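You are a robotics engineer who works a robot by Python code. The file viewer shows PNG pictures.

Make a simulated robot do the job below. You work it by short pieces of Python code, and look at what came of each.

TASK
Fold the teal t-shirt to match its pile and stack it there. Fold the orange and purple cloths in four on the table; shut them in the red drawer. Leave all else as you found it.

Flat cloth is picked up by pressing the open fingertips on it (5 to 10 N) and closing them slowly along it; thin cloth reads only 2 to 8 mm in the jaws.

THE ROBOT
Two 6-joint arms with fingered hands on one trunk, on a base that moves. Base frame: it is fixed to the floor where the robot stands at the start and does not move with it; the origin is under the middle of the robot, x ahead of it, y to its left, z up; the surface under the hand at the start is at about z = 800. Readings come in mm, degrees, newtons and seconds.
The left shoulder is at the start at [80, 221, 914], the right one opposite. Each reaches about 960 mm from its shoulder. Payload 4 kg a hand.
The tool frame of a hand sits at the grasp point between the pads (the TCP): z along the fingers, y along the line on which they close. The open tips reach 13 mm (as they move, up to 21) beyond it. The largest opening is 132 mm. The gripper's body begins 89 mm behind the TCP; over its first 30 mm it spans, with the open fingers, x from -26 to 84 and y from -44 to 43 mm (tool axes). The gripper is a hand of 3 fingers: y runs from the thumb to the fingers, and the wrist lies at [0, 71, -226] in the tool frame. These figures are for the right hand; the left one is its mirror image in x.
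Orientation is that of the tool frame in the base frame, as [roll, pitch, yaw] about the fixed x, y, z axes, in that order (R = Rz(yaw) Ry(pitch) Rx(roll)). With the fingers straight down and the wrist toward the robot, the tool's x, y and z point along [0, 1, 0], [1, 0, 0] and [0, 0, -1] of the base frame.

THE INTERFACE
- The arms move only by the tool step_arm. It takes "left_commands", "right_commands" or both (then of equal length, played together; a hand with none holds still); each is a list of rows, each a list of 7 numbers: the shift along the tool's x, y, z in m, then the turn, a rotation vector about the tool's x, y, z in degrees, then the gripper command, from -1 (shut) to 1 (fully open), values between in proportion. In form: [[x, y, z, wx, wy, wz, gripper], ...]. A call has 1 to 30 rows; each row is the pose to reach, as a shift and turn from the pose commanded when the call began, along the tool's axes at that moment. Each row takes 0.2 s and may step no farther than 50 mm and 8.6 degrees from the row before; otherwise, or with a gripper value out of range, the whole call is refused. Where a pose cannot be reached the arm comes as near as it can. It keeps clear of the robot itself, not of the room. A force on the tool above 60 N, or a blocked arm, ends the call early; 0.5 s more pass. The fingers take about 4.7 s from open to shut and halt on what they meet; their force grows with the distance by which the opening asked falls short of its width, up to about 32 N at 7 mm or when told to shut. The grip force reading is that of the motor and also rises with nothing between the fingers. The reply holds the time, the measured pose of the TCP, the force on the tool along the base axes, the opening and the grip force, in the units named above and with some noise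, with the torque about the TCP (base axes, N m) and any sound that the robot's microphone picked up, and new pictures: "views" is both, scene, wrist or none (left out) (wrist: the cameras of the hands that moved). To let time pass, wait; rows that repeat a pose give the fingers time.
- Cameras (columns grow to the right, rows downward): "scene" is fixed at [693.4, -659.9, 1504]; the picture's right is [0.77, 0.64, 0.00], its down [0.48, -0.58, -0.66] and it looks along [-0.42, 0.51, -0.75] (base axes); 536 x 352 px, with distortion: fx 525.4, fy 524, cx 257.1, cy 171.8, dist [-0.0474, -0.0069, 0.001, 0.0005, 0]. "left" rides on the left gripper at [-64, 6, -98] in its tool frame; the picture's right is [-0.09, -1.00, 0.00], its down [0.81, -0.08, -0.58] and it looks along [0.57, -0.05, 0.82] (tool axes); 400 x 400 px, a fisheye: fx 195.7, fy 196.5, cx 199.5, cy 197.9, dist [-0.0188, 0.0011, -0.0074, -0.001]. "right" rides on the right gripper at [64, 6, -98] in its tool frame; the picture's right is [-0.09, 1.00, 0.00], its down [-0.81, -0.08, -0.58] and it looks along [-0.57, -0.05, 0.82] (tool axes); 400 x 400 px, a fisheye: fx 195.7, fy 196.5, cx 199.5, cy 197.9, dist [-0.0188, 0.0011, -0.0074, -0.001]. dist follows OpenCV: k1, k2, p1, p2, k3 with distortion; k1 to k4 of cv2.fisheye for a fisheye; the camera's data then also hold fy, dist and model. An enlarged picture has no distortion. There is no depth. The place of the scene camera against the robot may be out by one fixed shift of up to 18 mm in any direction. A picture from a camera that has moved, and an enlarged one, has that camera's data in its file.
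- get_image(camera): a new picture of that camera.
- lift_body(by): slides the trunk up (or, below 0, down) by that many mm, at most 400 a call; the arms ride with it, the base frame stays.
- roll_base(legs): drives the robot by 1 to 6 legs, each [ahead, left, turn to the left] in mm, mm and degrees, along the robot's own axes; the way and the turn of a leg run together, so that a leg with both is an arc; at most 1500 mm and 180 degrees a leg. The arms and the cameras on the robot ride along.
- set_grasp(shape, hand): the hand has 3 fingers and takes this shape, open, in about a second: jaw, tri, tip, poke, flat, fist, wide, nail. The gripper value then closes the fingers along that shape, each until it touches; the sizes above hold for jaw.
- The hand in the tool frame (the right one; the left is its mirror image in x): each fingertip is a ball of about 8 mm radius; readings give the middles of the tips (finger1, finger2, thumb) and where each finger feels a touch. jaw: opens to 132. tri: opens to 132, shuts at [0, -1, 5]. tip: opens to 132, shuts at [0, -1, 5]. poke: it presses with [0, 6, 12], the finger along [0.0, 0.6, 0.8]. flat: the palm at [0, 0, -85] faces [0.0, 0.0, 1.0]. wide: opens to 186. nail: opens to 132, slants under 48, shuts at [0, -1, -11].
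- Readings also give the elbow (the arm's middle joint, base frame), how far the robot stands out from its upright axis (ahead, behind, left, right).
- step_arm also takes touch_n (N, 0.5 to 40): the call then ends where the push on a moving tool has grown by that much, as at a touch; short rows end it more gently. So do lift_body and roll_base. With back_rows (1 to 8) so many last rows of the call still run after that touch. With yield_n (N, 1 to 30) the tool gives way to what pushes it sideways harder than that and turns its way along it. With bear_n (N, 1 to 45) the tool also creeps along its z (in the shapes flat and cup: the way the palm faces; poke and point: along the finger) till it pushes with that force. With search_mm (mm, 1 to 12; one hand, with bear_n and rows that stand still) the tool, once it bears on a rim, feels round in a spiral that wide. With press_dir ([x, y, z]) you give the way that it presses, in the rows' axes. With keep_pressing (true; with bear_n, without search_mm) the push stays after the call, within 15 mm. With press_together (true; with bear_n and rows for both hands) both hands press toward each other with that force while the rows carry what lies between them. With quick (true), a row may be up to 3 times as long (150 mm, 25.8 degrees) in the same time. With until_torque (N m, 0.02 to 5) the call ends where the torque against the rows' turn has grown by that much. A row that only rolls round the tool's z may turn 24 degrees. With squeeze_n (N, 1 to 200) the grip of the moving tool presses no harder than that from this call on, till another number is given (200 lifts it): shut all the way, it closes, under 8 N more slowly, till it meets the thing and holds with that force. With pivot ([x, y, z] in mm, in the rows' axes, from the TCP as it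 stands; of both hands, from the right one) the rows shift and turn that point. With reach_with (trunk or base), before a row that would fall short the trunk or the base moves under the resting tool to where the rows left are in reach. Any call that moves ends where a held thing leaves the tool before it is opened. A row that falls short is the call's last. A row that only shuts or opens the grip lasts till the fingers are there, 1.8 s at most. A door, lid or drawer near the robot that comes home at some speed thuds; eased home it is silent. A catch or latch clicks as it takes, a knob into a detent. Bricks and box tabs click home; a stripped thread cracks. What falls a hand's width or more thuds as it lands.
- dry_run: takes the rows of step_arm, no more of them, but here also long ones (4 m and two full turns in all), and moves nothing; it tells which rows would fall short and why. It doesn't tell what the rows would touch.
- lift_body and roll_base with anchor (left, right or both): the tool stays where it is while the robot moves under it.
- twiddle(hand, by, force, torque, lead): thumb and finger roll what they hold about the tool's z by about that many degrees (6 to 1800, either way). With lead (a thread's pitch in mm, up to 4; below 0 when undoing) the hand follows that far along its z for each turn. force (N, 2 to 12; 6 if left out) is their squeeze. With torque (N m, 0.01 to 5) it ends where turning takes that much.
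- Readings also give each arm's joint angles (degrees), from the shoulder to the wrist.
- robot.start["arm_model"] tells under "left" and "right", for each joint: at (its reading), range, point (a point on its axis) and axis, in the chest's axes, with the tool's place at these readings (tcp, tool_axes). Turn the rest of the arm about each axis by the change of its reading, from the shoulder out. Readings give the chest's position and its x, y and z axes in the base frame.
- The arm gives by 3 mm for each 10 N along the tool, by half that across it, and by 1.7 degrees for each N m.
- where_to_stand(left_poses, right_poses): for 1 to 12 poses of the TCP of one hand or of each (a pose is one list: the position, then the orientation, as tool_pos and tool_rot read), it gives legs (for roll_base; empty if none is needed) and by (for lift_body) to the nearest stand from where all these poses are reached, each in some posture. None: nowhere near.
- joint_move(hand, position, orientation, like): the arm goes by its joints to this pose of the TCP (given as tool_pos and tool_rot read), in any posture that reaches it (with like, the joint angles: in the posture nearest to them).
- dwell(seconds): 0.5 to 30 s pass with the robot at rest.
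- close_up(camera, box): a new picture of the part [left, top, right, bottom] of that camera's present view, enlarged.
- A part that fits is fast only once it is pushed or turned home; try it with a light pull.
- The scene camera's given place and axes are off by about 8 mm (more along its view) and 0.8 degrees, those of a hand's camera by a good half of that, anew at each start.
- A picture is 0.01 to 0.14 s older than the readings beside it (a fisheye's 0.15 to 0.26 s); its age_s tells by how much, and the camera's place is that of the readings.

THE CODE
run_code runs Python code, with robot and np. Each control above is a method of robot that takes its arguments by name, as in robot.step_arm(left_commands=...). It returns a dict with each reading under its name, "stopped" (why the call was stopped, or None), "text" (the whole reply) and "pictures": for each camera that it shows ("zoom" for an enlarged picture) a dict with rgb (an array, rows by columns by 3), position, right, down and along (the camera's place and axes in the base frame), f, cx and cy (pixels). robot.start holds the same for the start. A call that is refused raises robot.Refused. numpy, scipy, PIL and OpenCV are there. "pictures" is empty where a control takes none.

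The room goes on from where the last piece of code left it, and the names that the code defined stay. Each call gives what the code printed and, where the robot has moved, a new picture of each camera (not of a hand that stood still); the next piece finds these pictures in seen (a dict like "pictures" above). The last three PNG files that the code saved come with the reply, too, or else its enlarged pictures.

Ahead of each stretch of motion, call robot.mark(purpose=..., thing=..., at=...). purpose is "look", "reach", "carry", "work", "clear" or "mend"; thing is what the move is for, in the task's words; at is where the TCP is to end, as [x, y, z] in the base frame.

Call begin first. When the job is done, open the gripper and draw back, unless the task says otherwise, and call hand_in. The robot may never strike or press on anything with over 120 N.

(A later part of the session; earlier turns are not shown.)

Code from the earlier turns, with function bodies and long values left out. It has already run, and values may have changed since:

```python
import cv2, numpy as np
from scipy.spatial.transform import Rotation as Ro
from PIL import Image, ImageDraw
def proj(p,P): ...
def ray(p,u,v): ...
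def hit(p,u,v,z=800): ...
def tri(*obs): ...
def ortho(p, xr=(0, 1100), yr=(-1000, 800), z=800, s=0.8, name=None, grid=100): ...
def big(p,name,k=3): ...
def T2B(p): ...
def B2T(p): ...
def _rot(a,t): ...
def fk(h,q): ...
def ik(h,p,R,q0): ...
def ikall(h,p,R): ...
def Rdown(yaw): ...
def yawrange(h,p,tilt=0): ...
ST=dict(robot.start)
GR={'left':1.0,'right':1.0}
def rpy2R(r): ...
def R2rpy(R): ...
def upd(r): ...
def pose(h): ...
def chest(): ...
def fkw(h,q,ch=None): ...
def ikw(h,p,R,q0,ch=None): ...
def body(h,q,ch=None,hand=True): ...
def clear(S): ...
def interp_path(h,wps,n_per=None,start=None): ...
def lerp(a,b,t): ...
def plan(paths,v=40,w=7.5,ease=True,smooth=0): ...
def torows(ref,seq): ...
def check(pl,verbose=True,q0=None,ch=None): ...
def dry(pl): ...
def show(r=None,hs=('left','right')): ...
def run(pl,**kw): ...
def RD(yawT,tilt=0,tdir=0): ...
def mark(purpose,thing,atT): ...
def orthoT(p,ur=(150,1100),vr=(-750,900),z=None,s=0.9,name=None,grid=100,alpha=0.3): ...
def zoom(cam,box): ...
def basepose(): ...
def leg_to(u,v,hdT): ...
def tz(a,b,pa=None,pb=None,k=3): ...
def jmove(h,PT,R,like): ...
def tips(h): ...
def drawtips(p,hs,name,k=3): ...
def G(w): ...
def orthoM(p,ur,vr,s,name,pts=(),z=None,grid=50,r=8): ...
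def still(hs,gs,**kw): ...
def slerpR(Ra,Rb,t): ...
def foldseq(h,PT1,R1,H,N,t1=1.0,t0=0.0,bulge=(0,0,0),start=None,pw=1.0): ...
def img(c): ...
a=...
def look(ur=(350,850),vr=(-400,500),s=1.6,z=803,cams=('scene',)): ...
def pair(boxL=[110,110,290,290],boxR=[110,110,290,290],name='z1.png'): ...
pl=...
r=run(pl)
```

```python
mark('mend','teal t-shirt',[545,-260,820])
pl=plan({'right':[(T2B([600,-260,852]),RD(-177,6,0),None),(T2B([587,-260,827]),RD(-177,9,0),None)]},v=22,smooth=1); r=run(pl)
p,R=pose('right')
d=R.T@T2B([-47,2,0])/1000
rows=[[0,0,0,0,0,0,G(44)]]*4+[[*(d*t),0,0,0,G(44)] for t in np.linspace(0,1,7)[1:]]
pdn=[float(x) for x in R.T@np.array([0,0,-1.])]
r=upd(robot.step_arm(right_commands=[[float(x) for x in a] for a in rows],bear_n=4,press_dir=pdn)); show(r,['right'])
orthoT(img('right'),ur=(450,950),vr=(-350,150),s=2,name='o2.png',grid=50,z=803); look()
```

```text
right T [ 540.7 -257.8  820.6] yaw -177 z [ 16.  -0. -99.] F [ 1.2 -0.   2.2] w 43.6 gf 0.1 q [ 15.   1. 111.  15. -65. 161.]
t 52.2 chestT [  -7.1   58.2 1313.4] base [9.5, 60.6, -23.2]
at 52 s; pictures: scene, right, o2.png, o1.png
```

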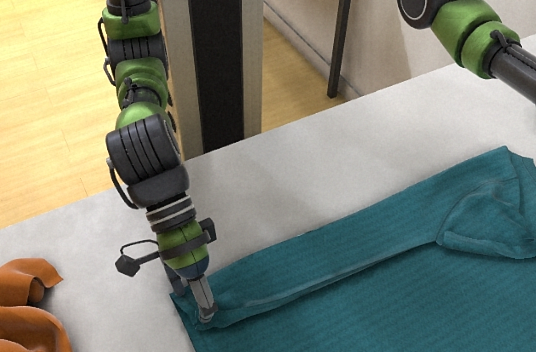

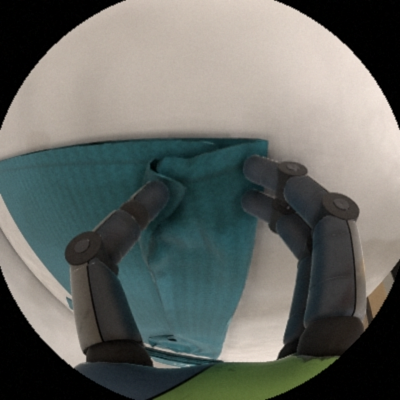

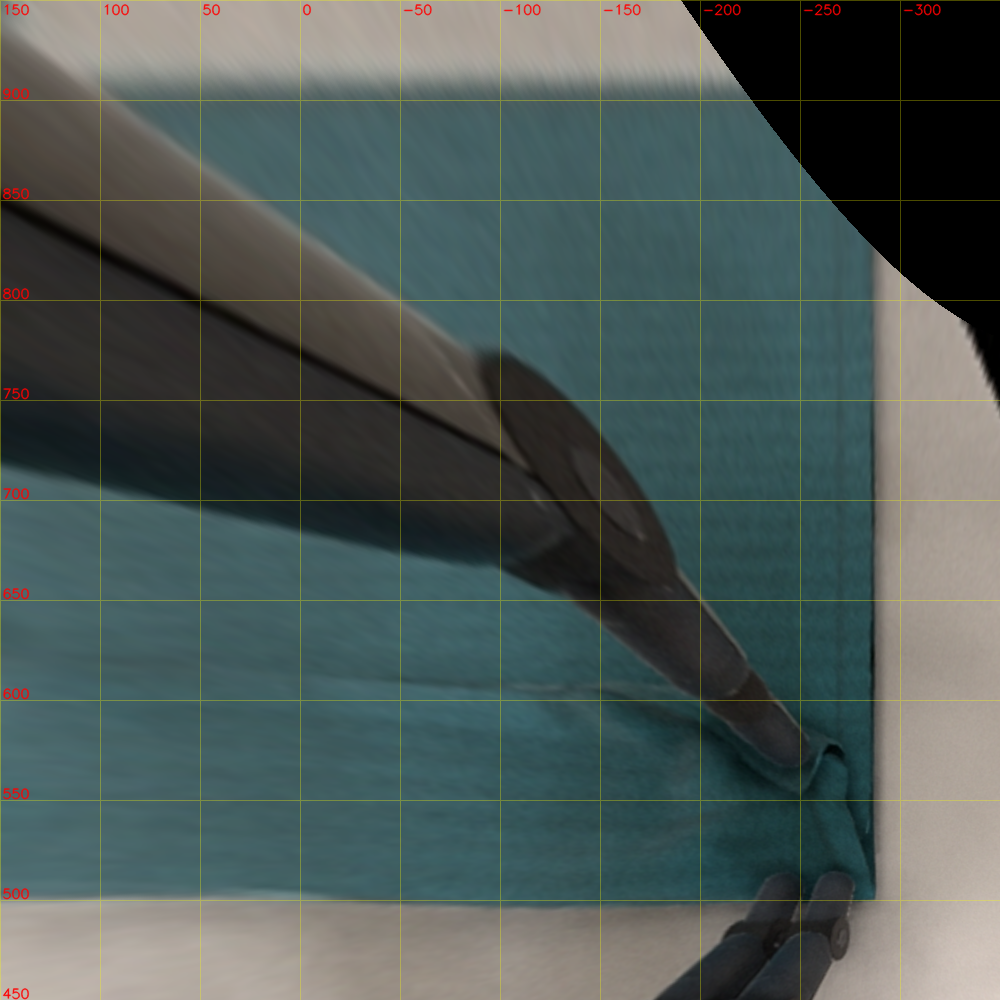

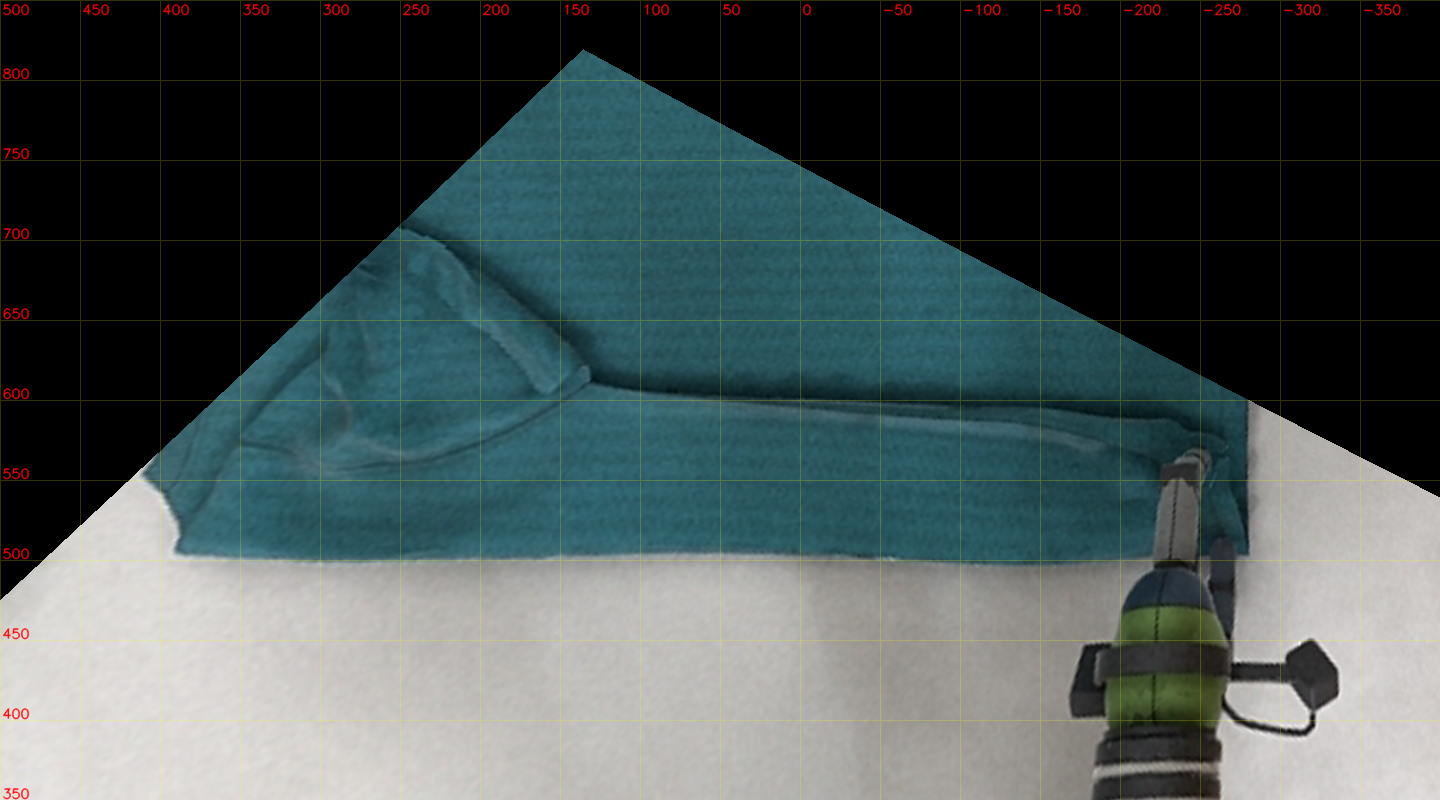

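```python
mark('reach','teal t-shirt',[960,226,870])
pl=plan({'left':[(T2B([775,224,868]),None,None),(T2B([745,224,872]),RD(-168),G(36))],'right':[(T2B([545,-258,860]),None,None),(T2B([640,-255,872]),RD(-176),G(36))]},v=30,smooth=1); check(pl)
r=run(pl)
r=upd(robot.roll_base(legs=[leg_to(200,59,0)])); show(r); print(basepose())
orthoM(img('left'),(700,1100),(50,450),2.2,'o1.png',B2T(tips('left')),z=802)
orthoM(img('right'),(650,1050),(-350,50),2.2,'o2.png',B2T(tips('right')),z=802)
```

```text
left rows 6 ikerr 0.0 jump 3 clear {'table': 141, 'wallL': 501, 'wallR': 809, 'wallB': 230} 
   qmin [  -6.   40.   51.  -13.  -66. -160.] qmax [  -6.   47.   65.  -13.  -59. -160.] end [  -6.   40.   65.  -13.  -66. -160.]
right rows 6 ikerr 0.0 jump 6 clear {'table': 99, 'wallL': 933, 'wallR': 315, 'wallB': 370} 
   qmin [ 11.   3.  92.  10. -77. 162.] qmax [ 15.  24. 112.  14. -68. 166.] end [ 11.  24.  92.  10. -77. 166.]
   arm-arm 323
left T [957.7 224.7 872.5] yaw -168 z [   0.    0. -100.] F [-1.2 -0.1  1.1] w 34.8 gf 0.0 q [  -6.   39.   66.  -13.  -67. -161.]
right T [ 853.3 -255.1  872.1] yaw -176 z [   0.   -0. -100.] F [-0.1 -0.1  0. ] w 35.9 gf 0.0 q [ 11.  23.  93.  10. -77. 166.]
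t 56.9 chestT [ 206.6   57.5 1313.3] base [212.7, -28.4, -22.9]
(array([206.9,  57. ]), 0.10000000000000142)
at 57 s; pictures: scene, right, left, o1.png, o2.png
```

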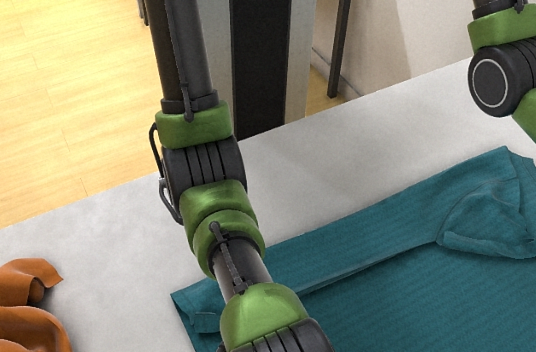

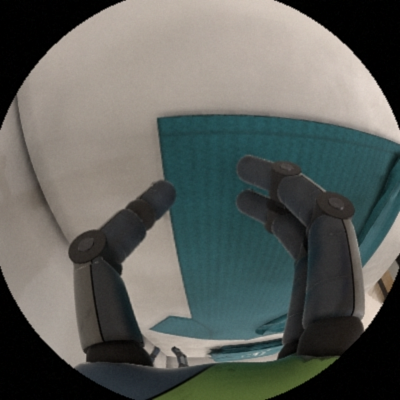

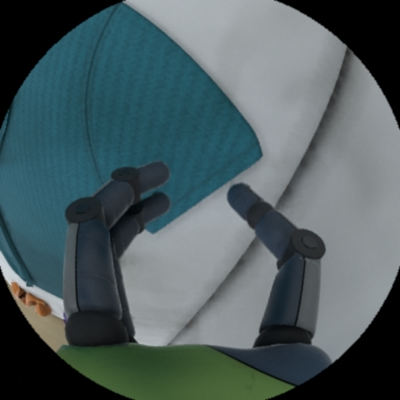

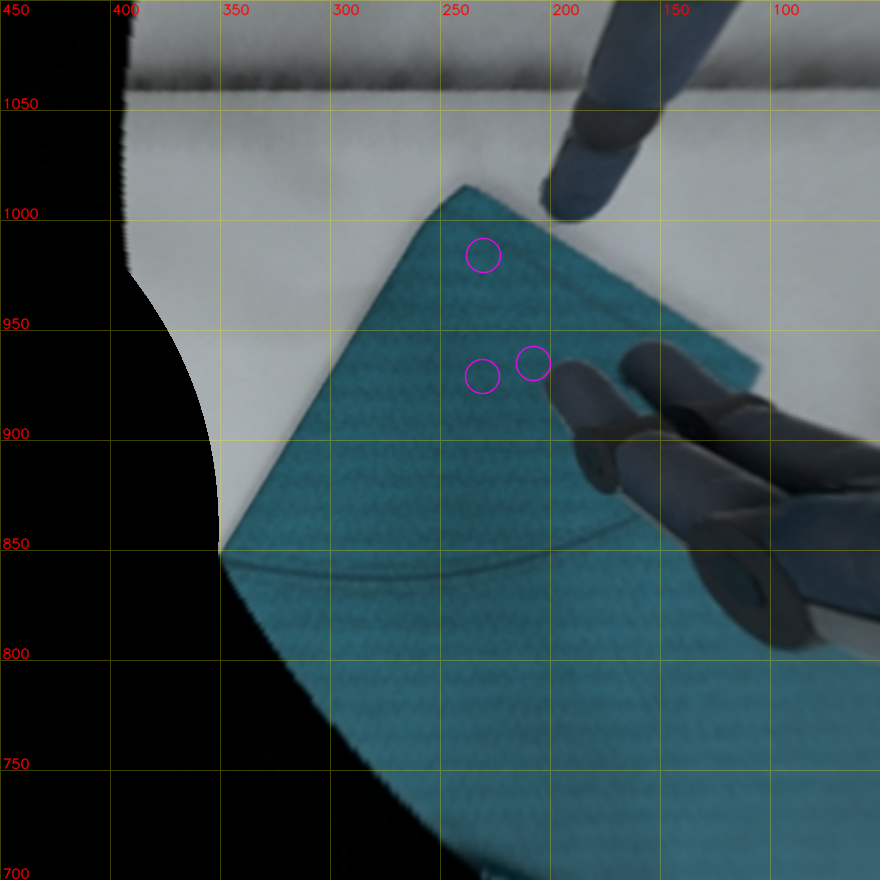

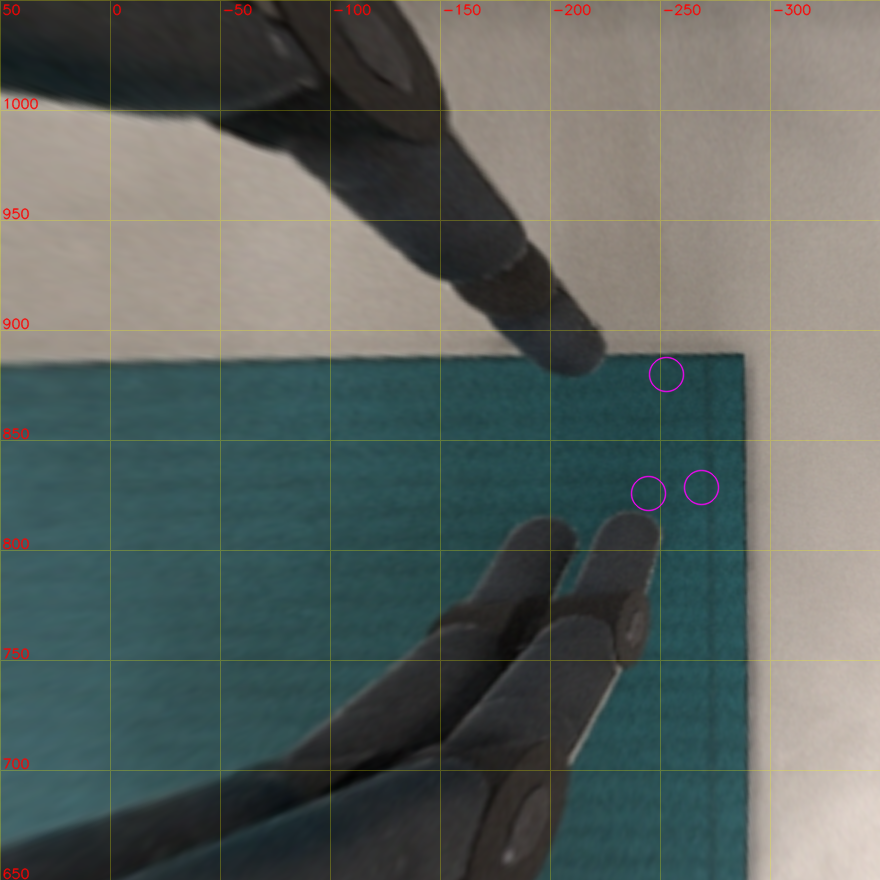

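```python
def lev(R,a=-1.5): return R@Ro.from_rotvec([np.radians(a),0,0]).as_matrix()
def press(hs,F=8,n=7):
    return still(hs,{h:[GR[h]]*n for h in hs},bear_n=F)
def pinch(hs,keep={},F=8,step=4.0,extra=3,**kw):
    """close along the cloth; keep[h]=+1: fingers stay put, -1: thumb stays put"""
    w={h:(GR[h]+1)*66 for h in hs}; n=int(np.ceil(max(w.values())/step)); a={}
    for h in hs:
        rows=[]
        for k in range(1,n+extra+1):
            t=min(1,k/n); sh=keep.get(h,0)*min(w[h]*t,w[h]-2)/2/1000
            rows.append([0,float(sh),0,0,0,0,float(G(w[h]*(1-t)))])
        a[h+'_commands']=rows
    r=upd(robot.step_arm(**a,bear_n=F,**kw))
    for h in hs: GR[h]=-1
    return r
BOTH=['left','right']
mark('reach','teal t-shirt',[977,224,815])
pl=plan({'left':[(T2B([975,224,845]),None,None),(T2B([977,224,819]),lev(RD(-168)),None)],'right':[(T2B([860,-262,845]),None,None),(T2B([860,-262,819]),lev(RD(-176)),None)]},v=18); check(pl)
r=run(pl)
mark('work','teal t-shirt',[960,221,813])
r=press(BOTH); show(r)
pair()
```

```text
left rows 5 ikerr 0.0 jump 5 clear {'table': 93, 'wallL': 502, 'wallR': 809, 'wallB': 29} 
   qmin [  -6.   40.   47.  -14.  -65. -160.] qmax [  -6.   45.   63.  -13.  -56. -158.] end [  -6.   45.   47.  -14.  -56. -158.]
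right rows 5 ikerr 0.0 jump 3 clear {'table': 93, 'wallL': 944, 'wallR': 310, 'wallB': 146} 
   qmin [ 11.  23.  83.  10. -76. 164.] qmax [ 11.  23.  91.  10. -70. 166.] end [ 11.  23.  83.  10. -70. 164.]
   arm-arm 324
left T [978.1 224.2 815.7] yaw -168 z [  -2.   -0. -100.] F [-1.4  0.2  7.2] w 37.4 gf 0.0 q [  -6.   44.   48.  -14.  -55. -158.]
right T [ 860.8 -262.1  815.5] yaw -176 z [  -2.   -0. -100.] F [-0.8 -1.   7.9] w 36.1 gf 0.0 q [ 11.  23.  84.  10. -69. 164.]
t 60.4 chestT [ 205.1   57.7 1313.4] base [212.7, -28.3, -22.9]
at 60 s; pictures: scene, right, left, z1.png
```

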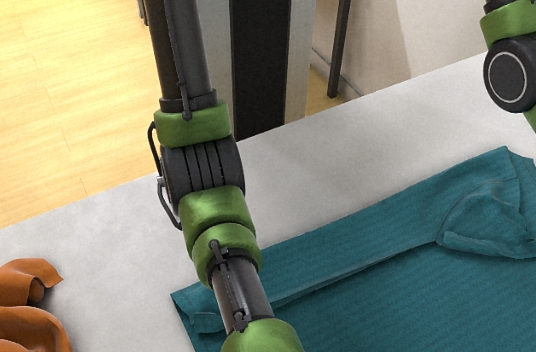

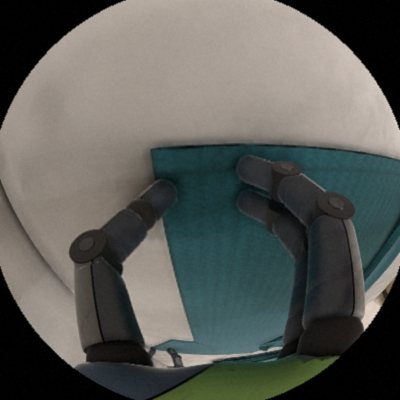

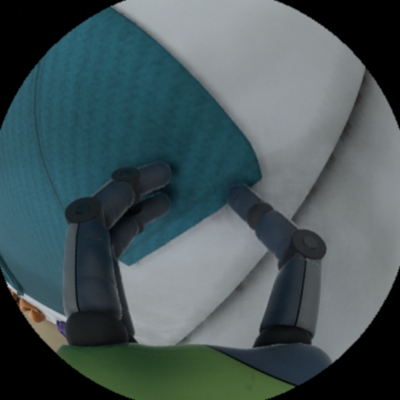

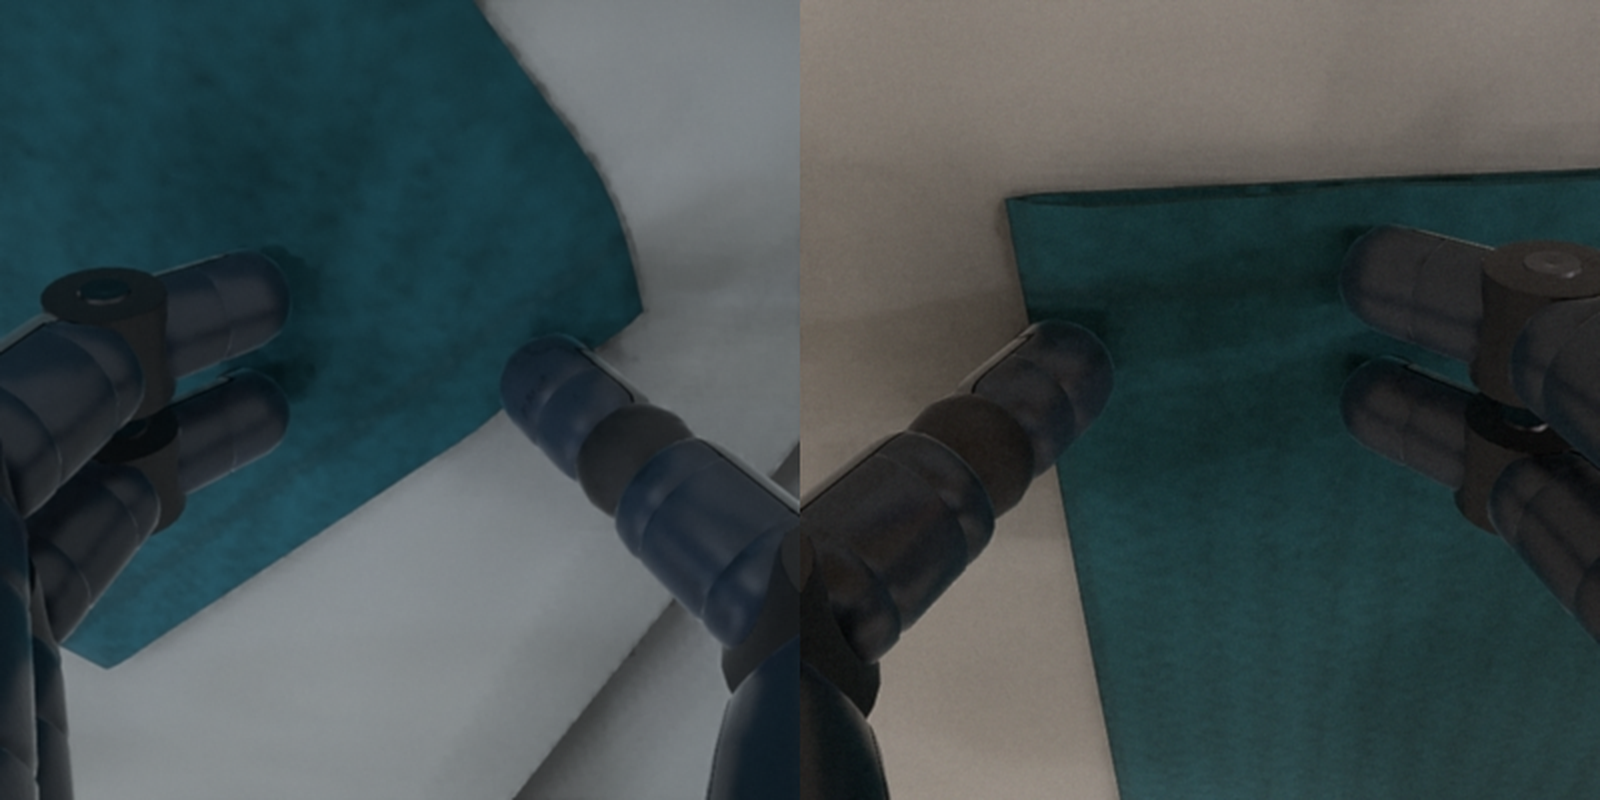

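```python
r=pinch(BOTH,{'left':1,'right':1},extra=2); show(r); print(ST['left_fingertips'],ST['right_fingertips'])
pair()
orthoM(img('left'),(700,1100),(50,450),2.2,'o1.png',B2T(tips('left')),z=802)
orthoM(img('right'),(650,1050),(-350,50),2.2,'o2.png',B2T(tips('right')),z=802)
```

```text
left T [961.6 220.7 811.8] yaw -168 z [  -2.   -0. -100.] F [-0.2  0.7  8.7] w 8.8 gf 32.1 q [  -7.   41.   54.  -14.  -58. -158.]
right T [ 844.  -262.9  812.1] yaw -176 z [  -2.   -0. -100.] F [1.9 0.2 7.1] w 10.8 gf 31.5 q [ 12.  20.  87.  10. -70. 164.]
t 62.9 chestT [ 205.6   57.8 1313.4] base [212.7, -28.3, -22.9]
[[-12.2, 4.4, 2.3], [12.4, 5.5, 2.7], [-0.4, -4.9, -0.5]] [[12.2, 6.7, 1.4], [-11.9, 6.3, 1.9], [0.4, -5.7, -0.5]]
at 63 s; pictures: scene, right, left, z1.png, o1.png, o2.png
```

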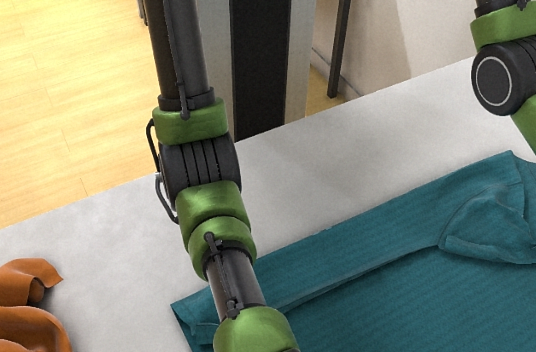

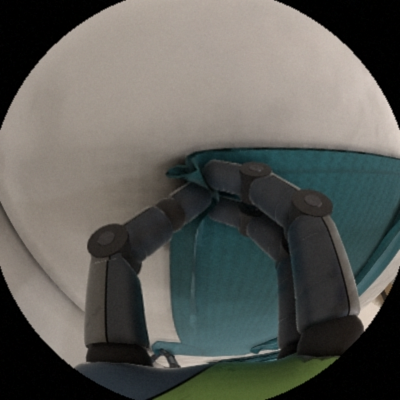

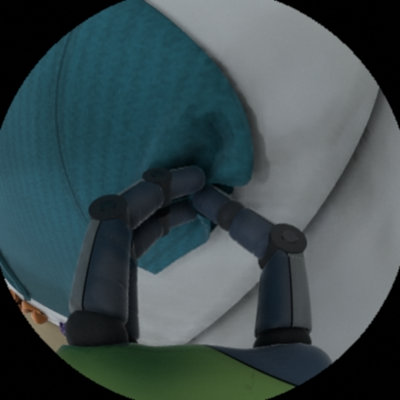

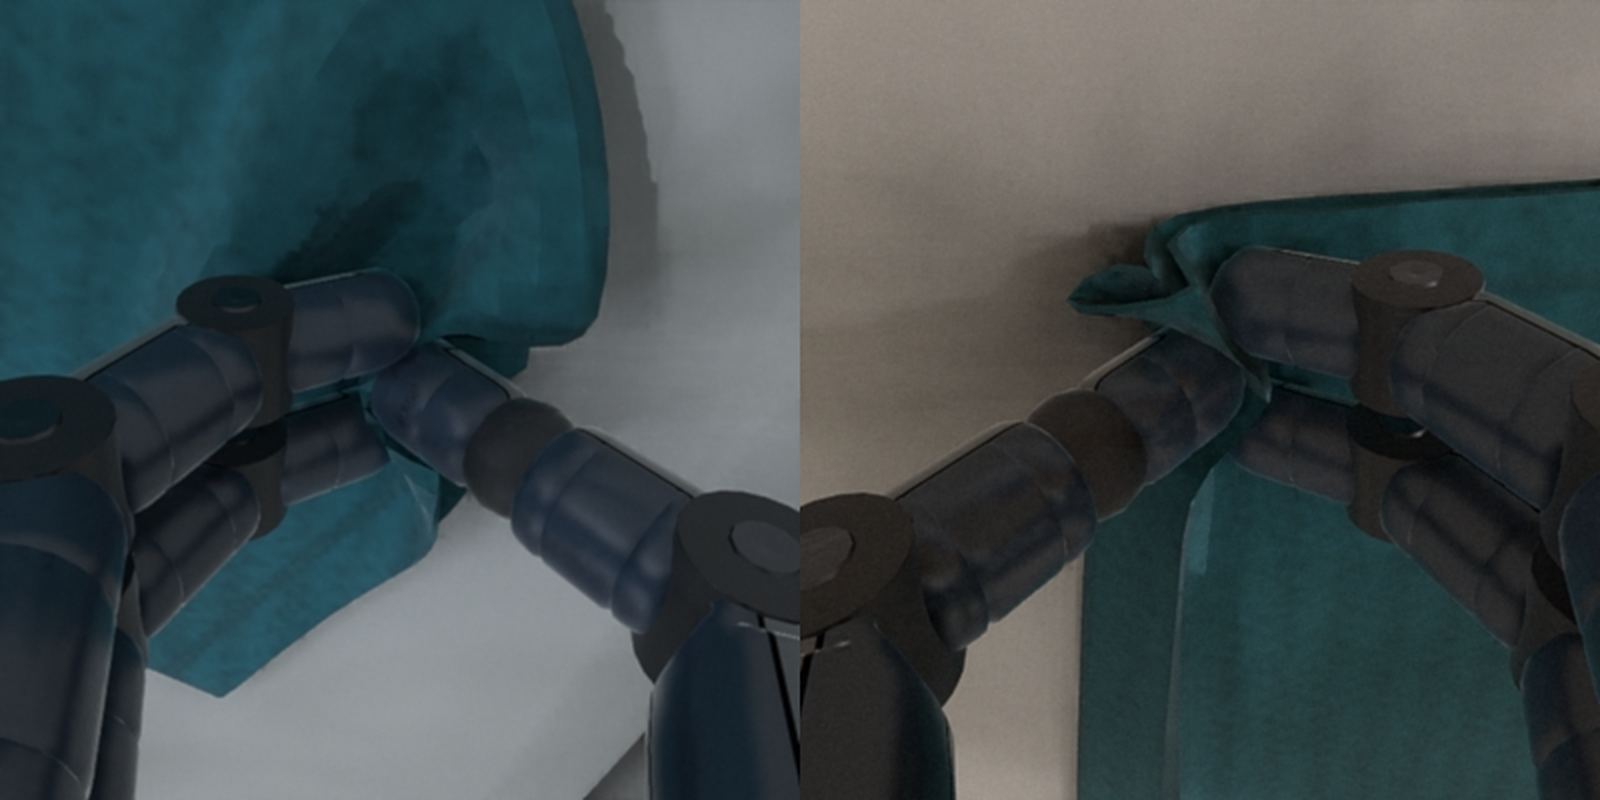

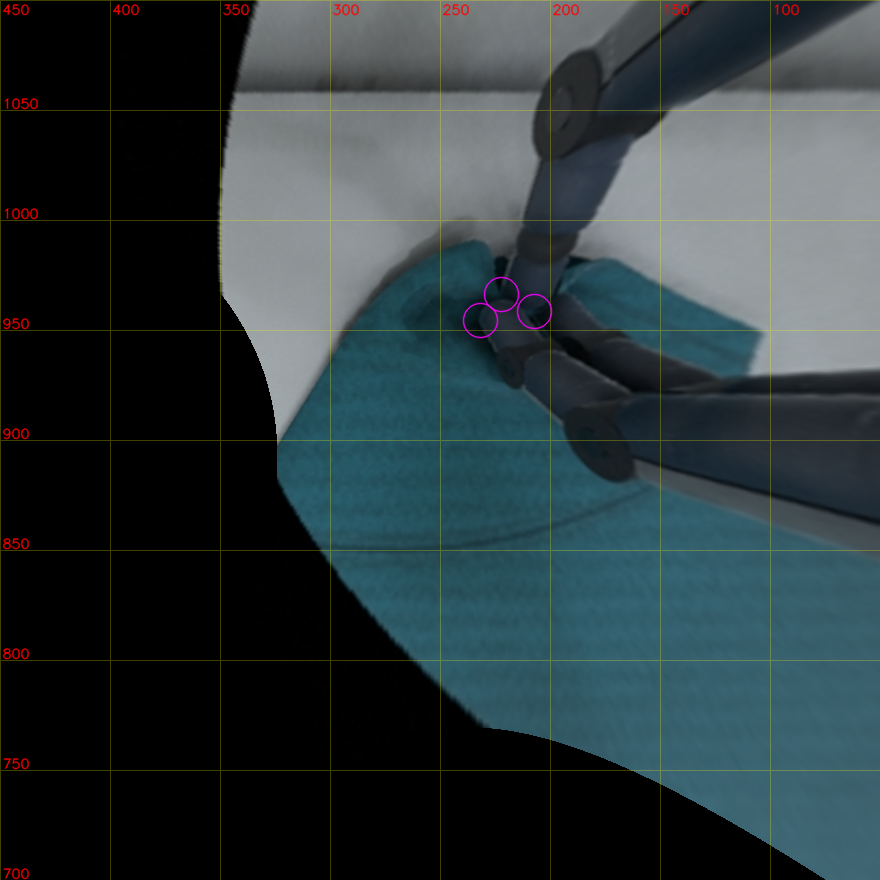

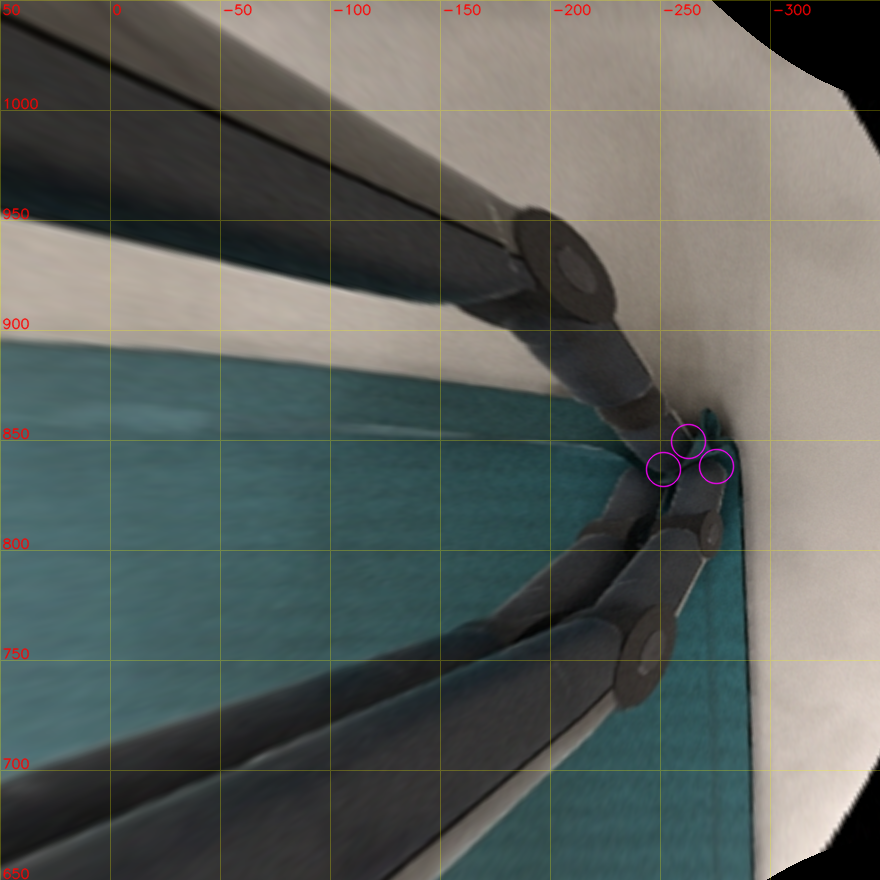

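```python
EL,ER=[622,224,824],[755,-266,824]
pl={'left':foldseq('left',EL,RD(-163,12,0),160,24,0.92,bulge=(0,4,0)),'right':foldseq('right',ER,RD(-176,12,0),52,24,0.92,bulge=(0,-3,0))}
check(pl); print(B2T(pl['left'][-1][0]),B2T(pl['right'][-1][0]))
mark('work','teal t-shirt',EL)
r=run(pl); show(r)
look()
orthoT(img('left'),ur=(450,950),vr=(-100,500),s=1.6,name='o2.png',grid=50,z=803)
orthoT(img('right'),ur=(450,950),vr=(-350,250),s=1.6,name='o3.png',grid=50,z=803)
```

```text
left rows 24 ikerr 0.0 jump 6 clear {'table': 68, 'wallL': 463, 'wallR': 804, 'wallB': 54} 
   qmin [ -16.  -14.   58.  -24.  -94. -163.] qmax [  -7.   39.  132.  -13.  -60. -148.] end [ -16.  -14.  131.  -24.  -73. -148.]
right rows 24 ikerr 0.0 jump 2 clear {'table': 72, 'wallL': 935, 'wallR': 305, 'wallB': 166} 
   qmin [ 12.   2.  87.  11. -75. 159.] qmax [ 16.  20. 111.  17. -65. 164.] end [ 16.   2. 111.  17. -65. 159.]
   arm-arm 307
[649.2 224.7 856.4] [ 762.1 -266.5  833.9]
left T [648.3 224.8 853.2] yaw -163 z [ 19.  -0. -98.] F [-1.3 -0.5  1.8] w 8.4 gf 32.5 q [ -16.  -14.  132.  -23.  -72. -148.]
right T [ 761.2 -266.8  829.9] yaw -176 z [ 18.   0. -98.] F [ 0.2 -0.2  0.7] w 10.3 gf 32.1 q [ 17.   2. 111.  17. -65. 159.]
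t 68.2 chestT [ 204.5   57.6 1313.3] base [212.7, -28.3, -22.9]
at 68 s; pictures: scene, right, left, o1.png, o2.png, o3.png
```

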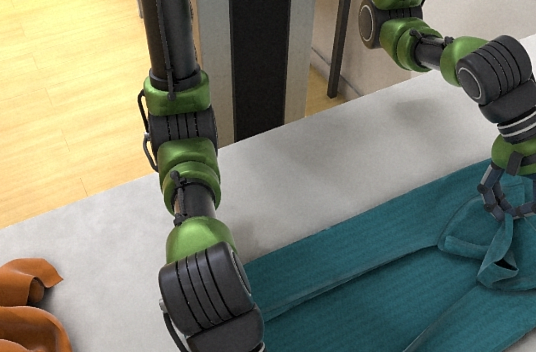

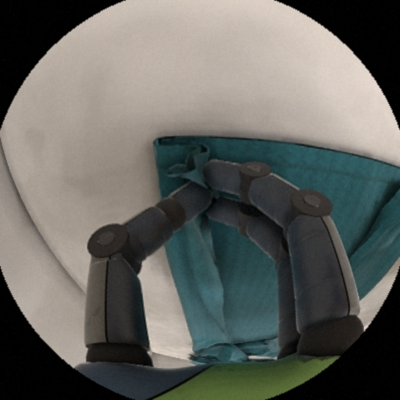

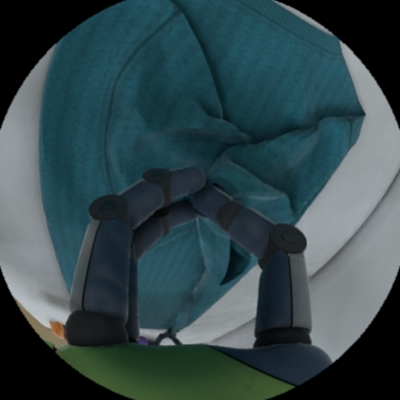

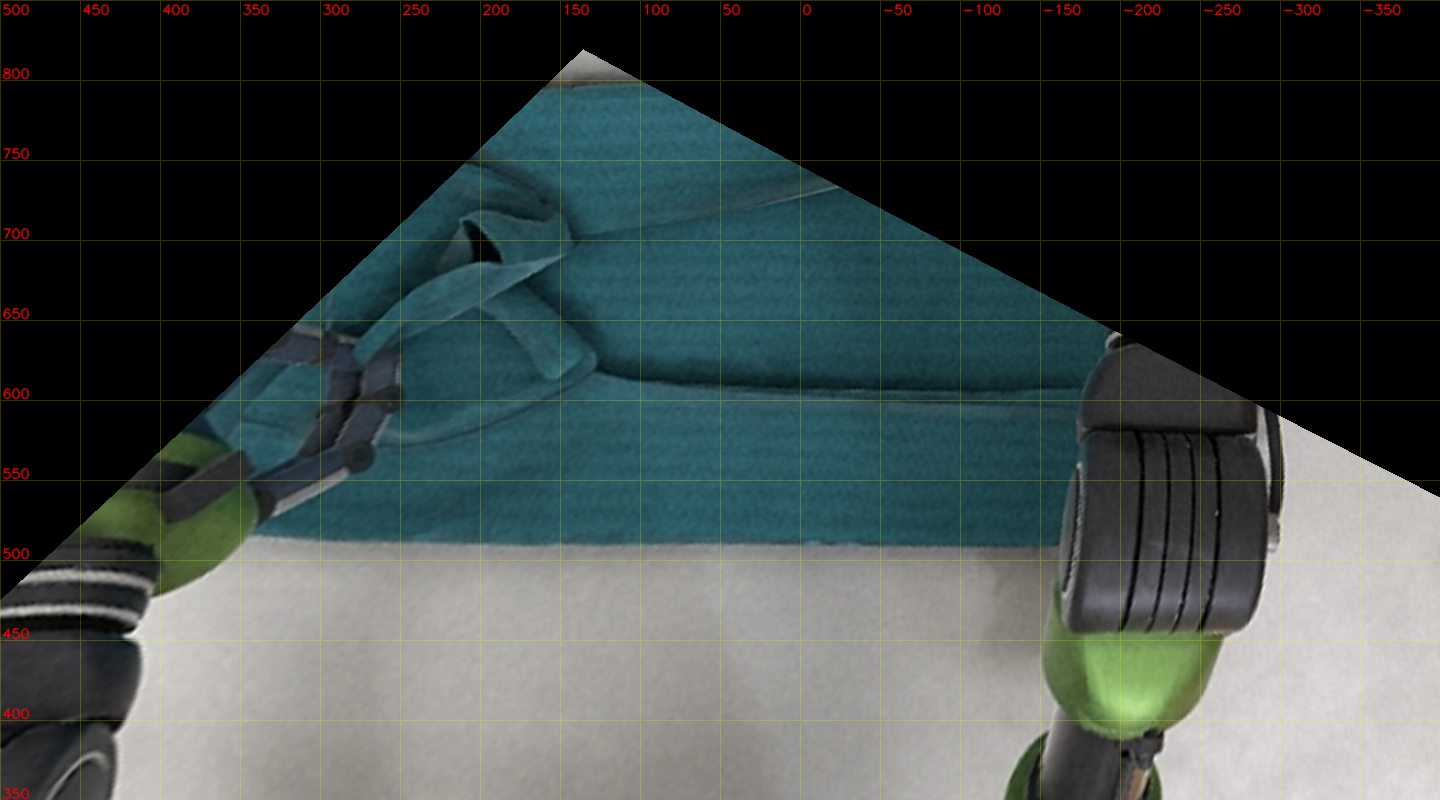

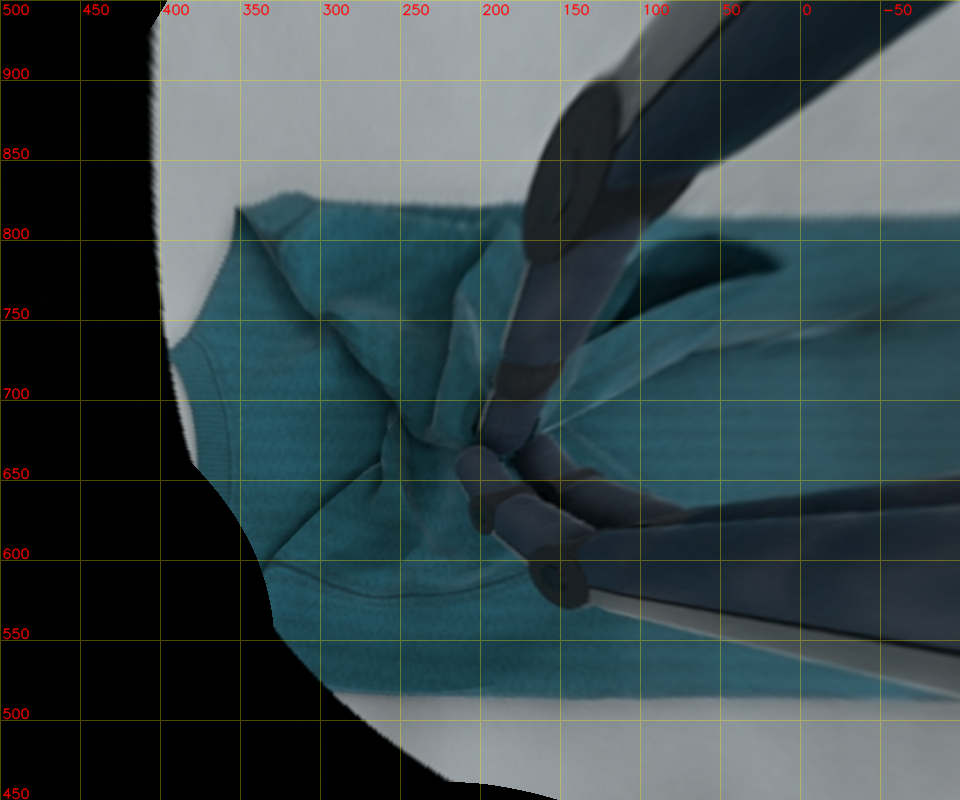

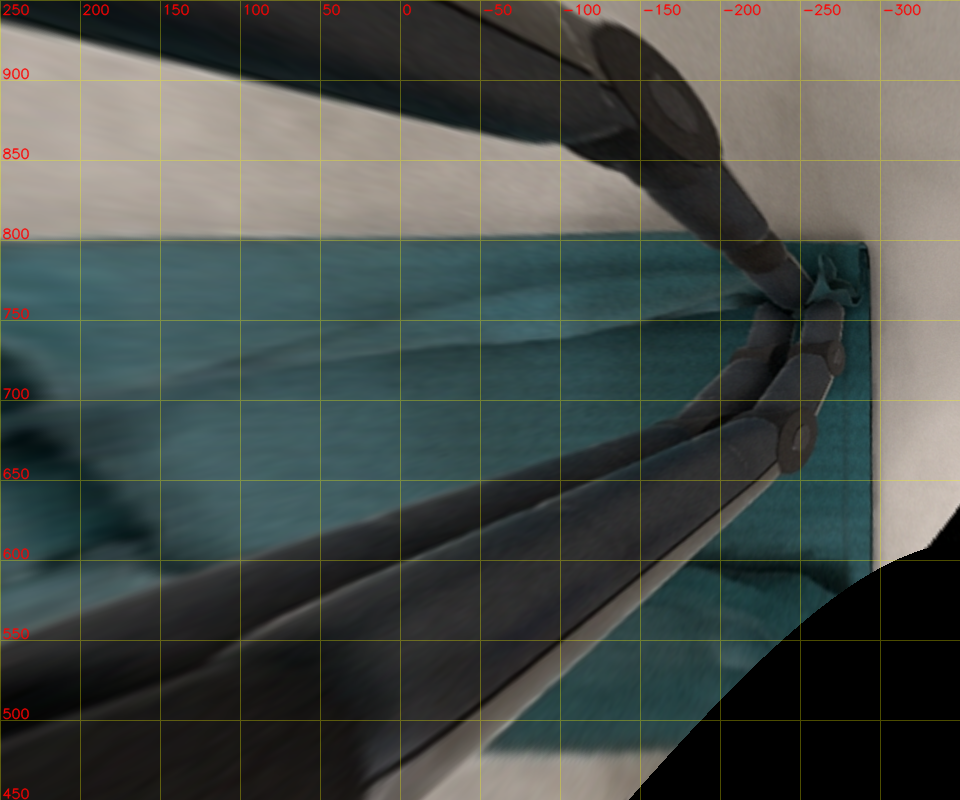

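```python
mark('work','teal t-shirt',[598,235,836])
pl=plan({'left':[(T2B([615,232,850]),None,None),(T2B([598,235,838]),None,None)],'right':[(T2B([745,-267,830]),None,None),(T2B([736,-267,826]),None,None)]},v=11); check(pl)
r=run(pl); show(r)
look()
orthoT(img('left'),ur=(450,950),vr=(-100,500),s=1.6,name='o2.png',grid=50,z=806)
orthoT(img('right'),ur=(450,950),vr=(-350,250),s=1.6,name='o3.png',grid=50,z=804)
```

```text
left rows 7 ikerr 0.0 jump 2 clear {'table': 77, 'wallL': 444, 'wallR': 806, 'wallB': 389} 
   qmin [ -17.  -24.  132.  -25.  -72. -148.] qmax [ -16.  -15.  135.  -23.  -68. -145.] end [ -17.  -24.  135.  -25.  -68. -145.]
right rows 7 ikerr 0.0 jump 1 clear {'table': 69, 'wallL': 929, 'wallR': 305, 'wallB': 273} 
   qmin [ 17.  -1. 111.  17. -66. 158.] qmax [ 18.   2. 114.  18. -65. 159.] end [ 18.  -1. 114.  18. -65. 158.]
   arm-arm 308
left T [597.7 235.  837.5] yaw -163 z [ 19.  -1. -98.] F [-0.8 -0.7  2.1] w 8.4 gf 32.0 q [ -17.  -24.  136.  -25.  -68. -145.]
right T [ 736.1 -266.6  825.9] yaw -176 z [ 18.   0. -98.] F [0.7 0.3 1. ] w 10.3 gf 31.9 q [ 18.  -1. 114.  18. -65. 158.]
t 70.1 chestT [ 204.1   57.7 1313.3] base [212.7, -28.3, -22.9]
at 71 s; pictures: scene, right, left, o1.png, o2.png, o3.png
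```

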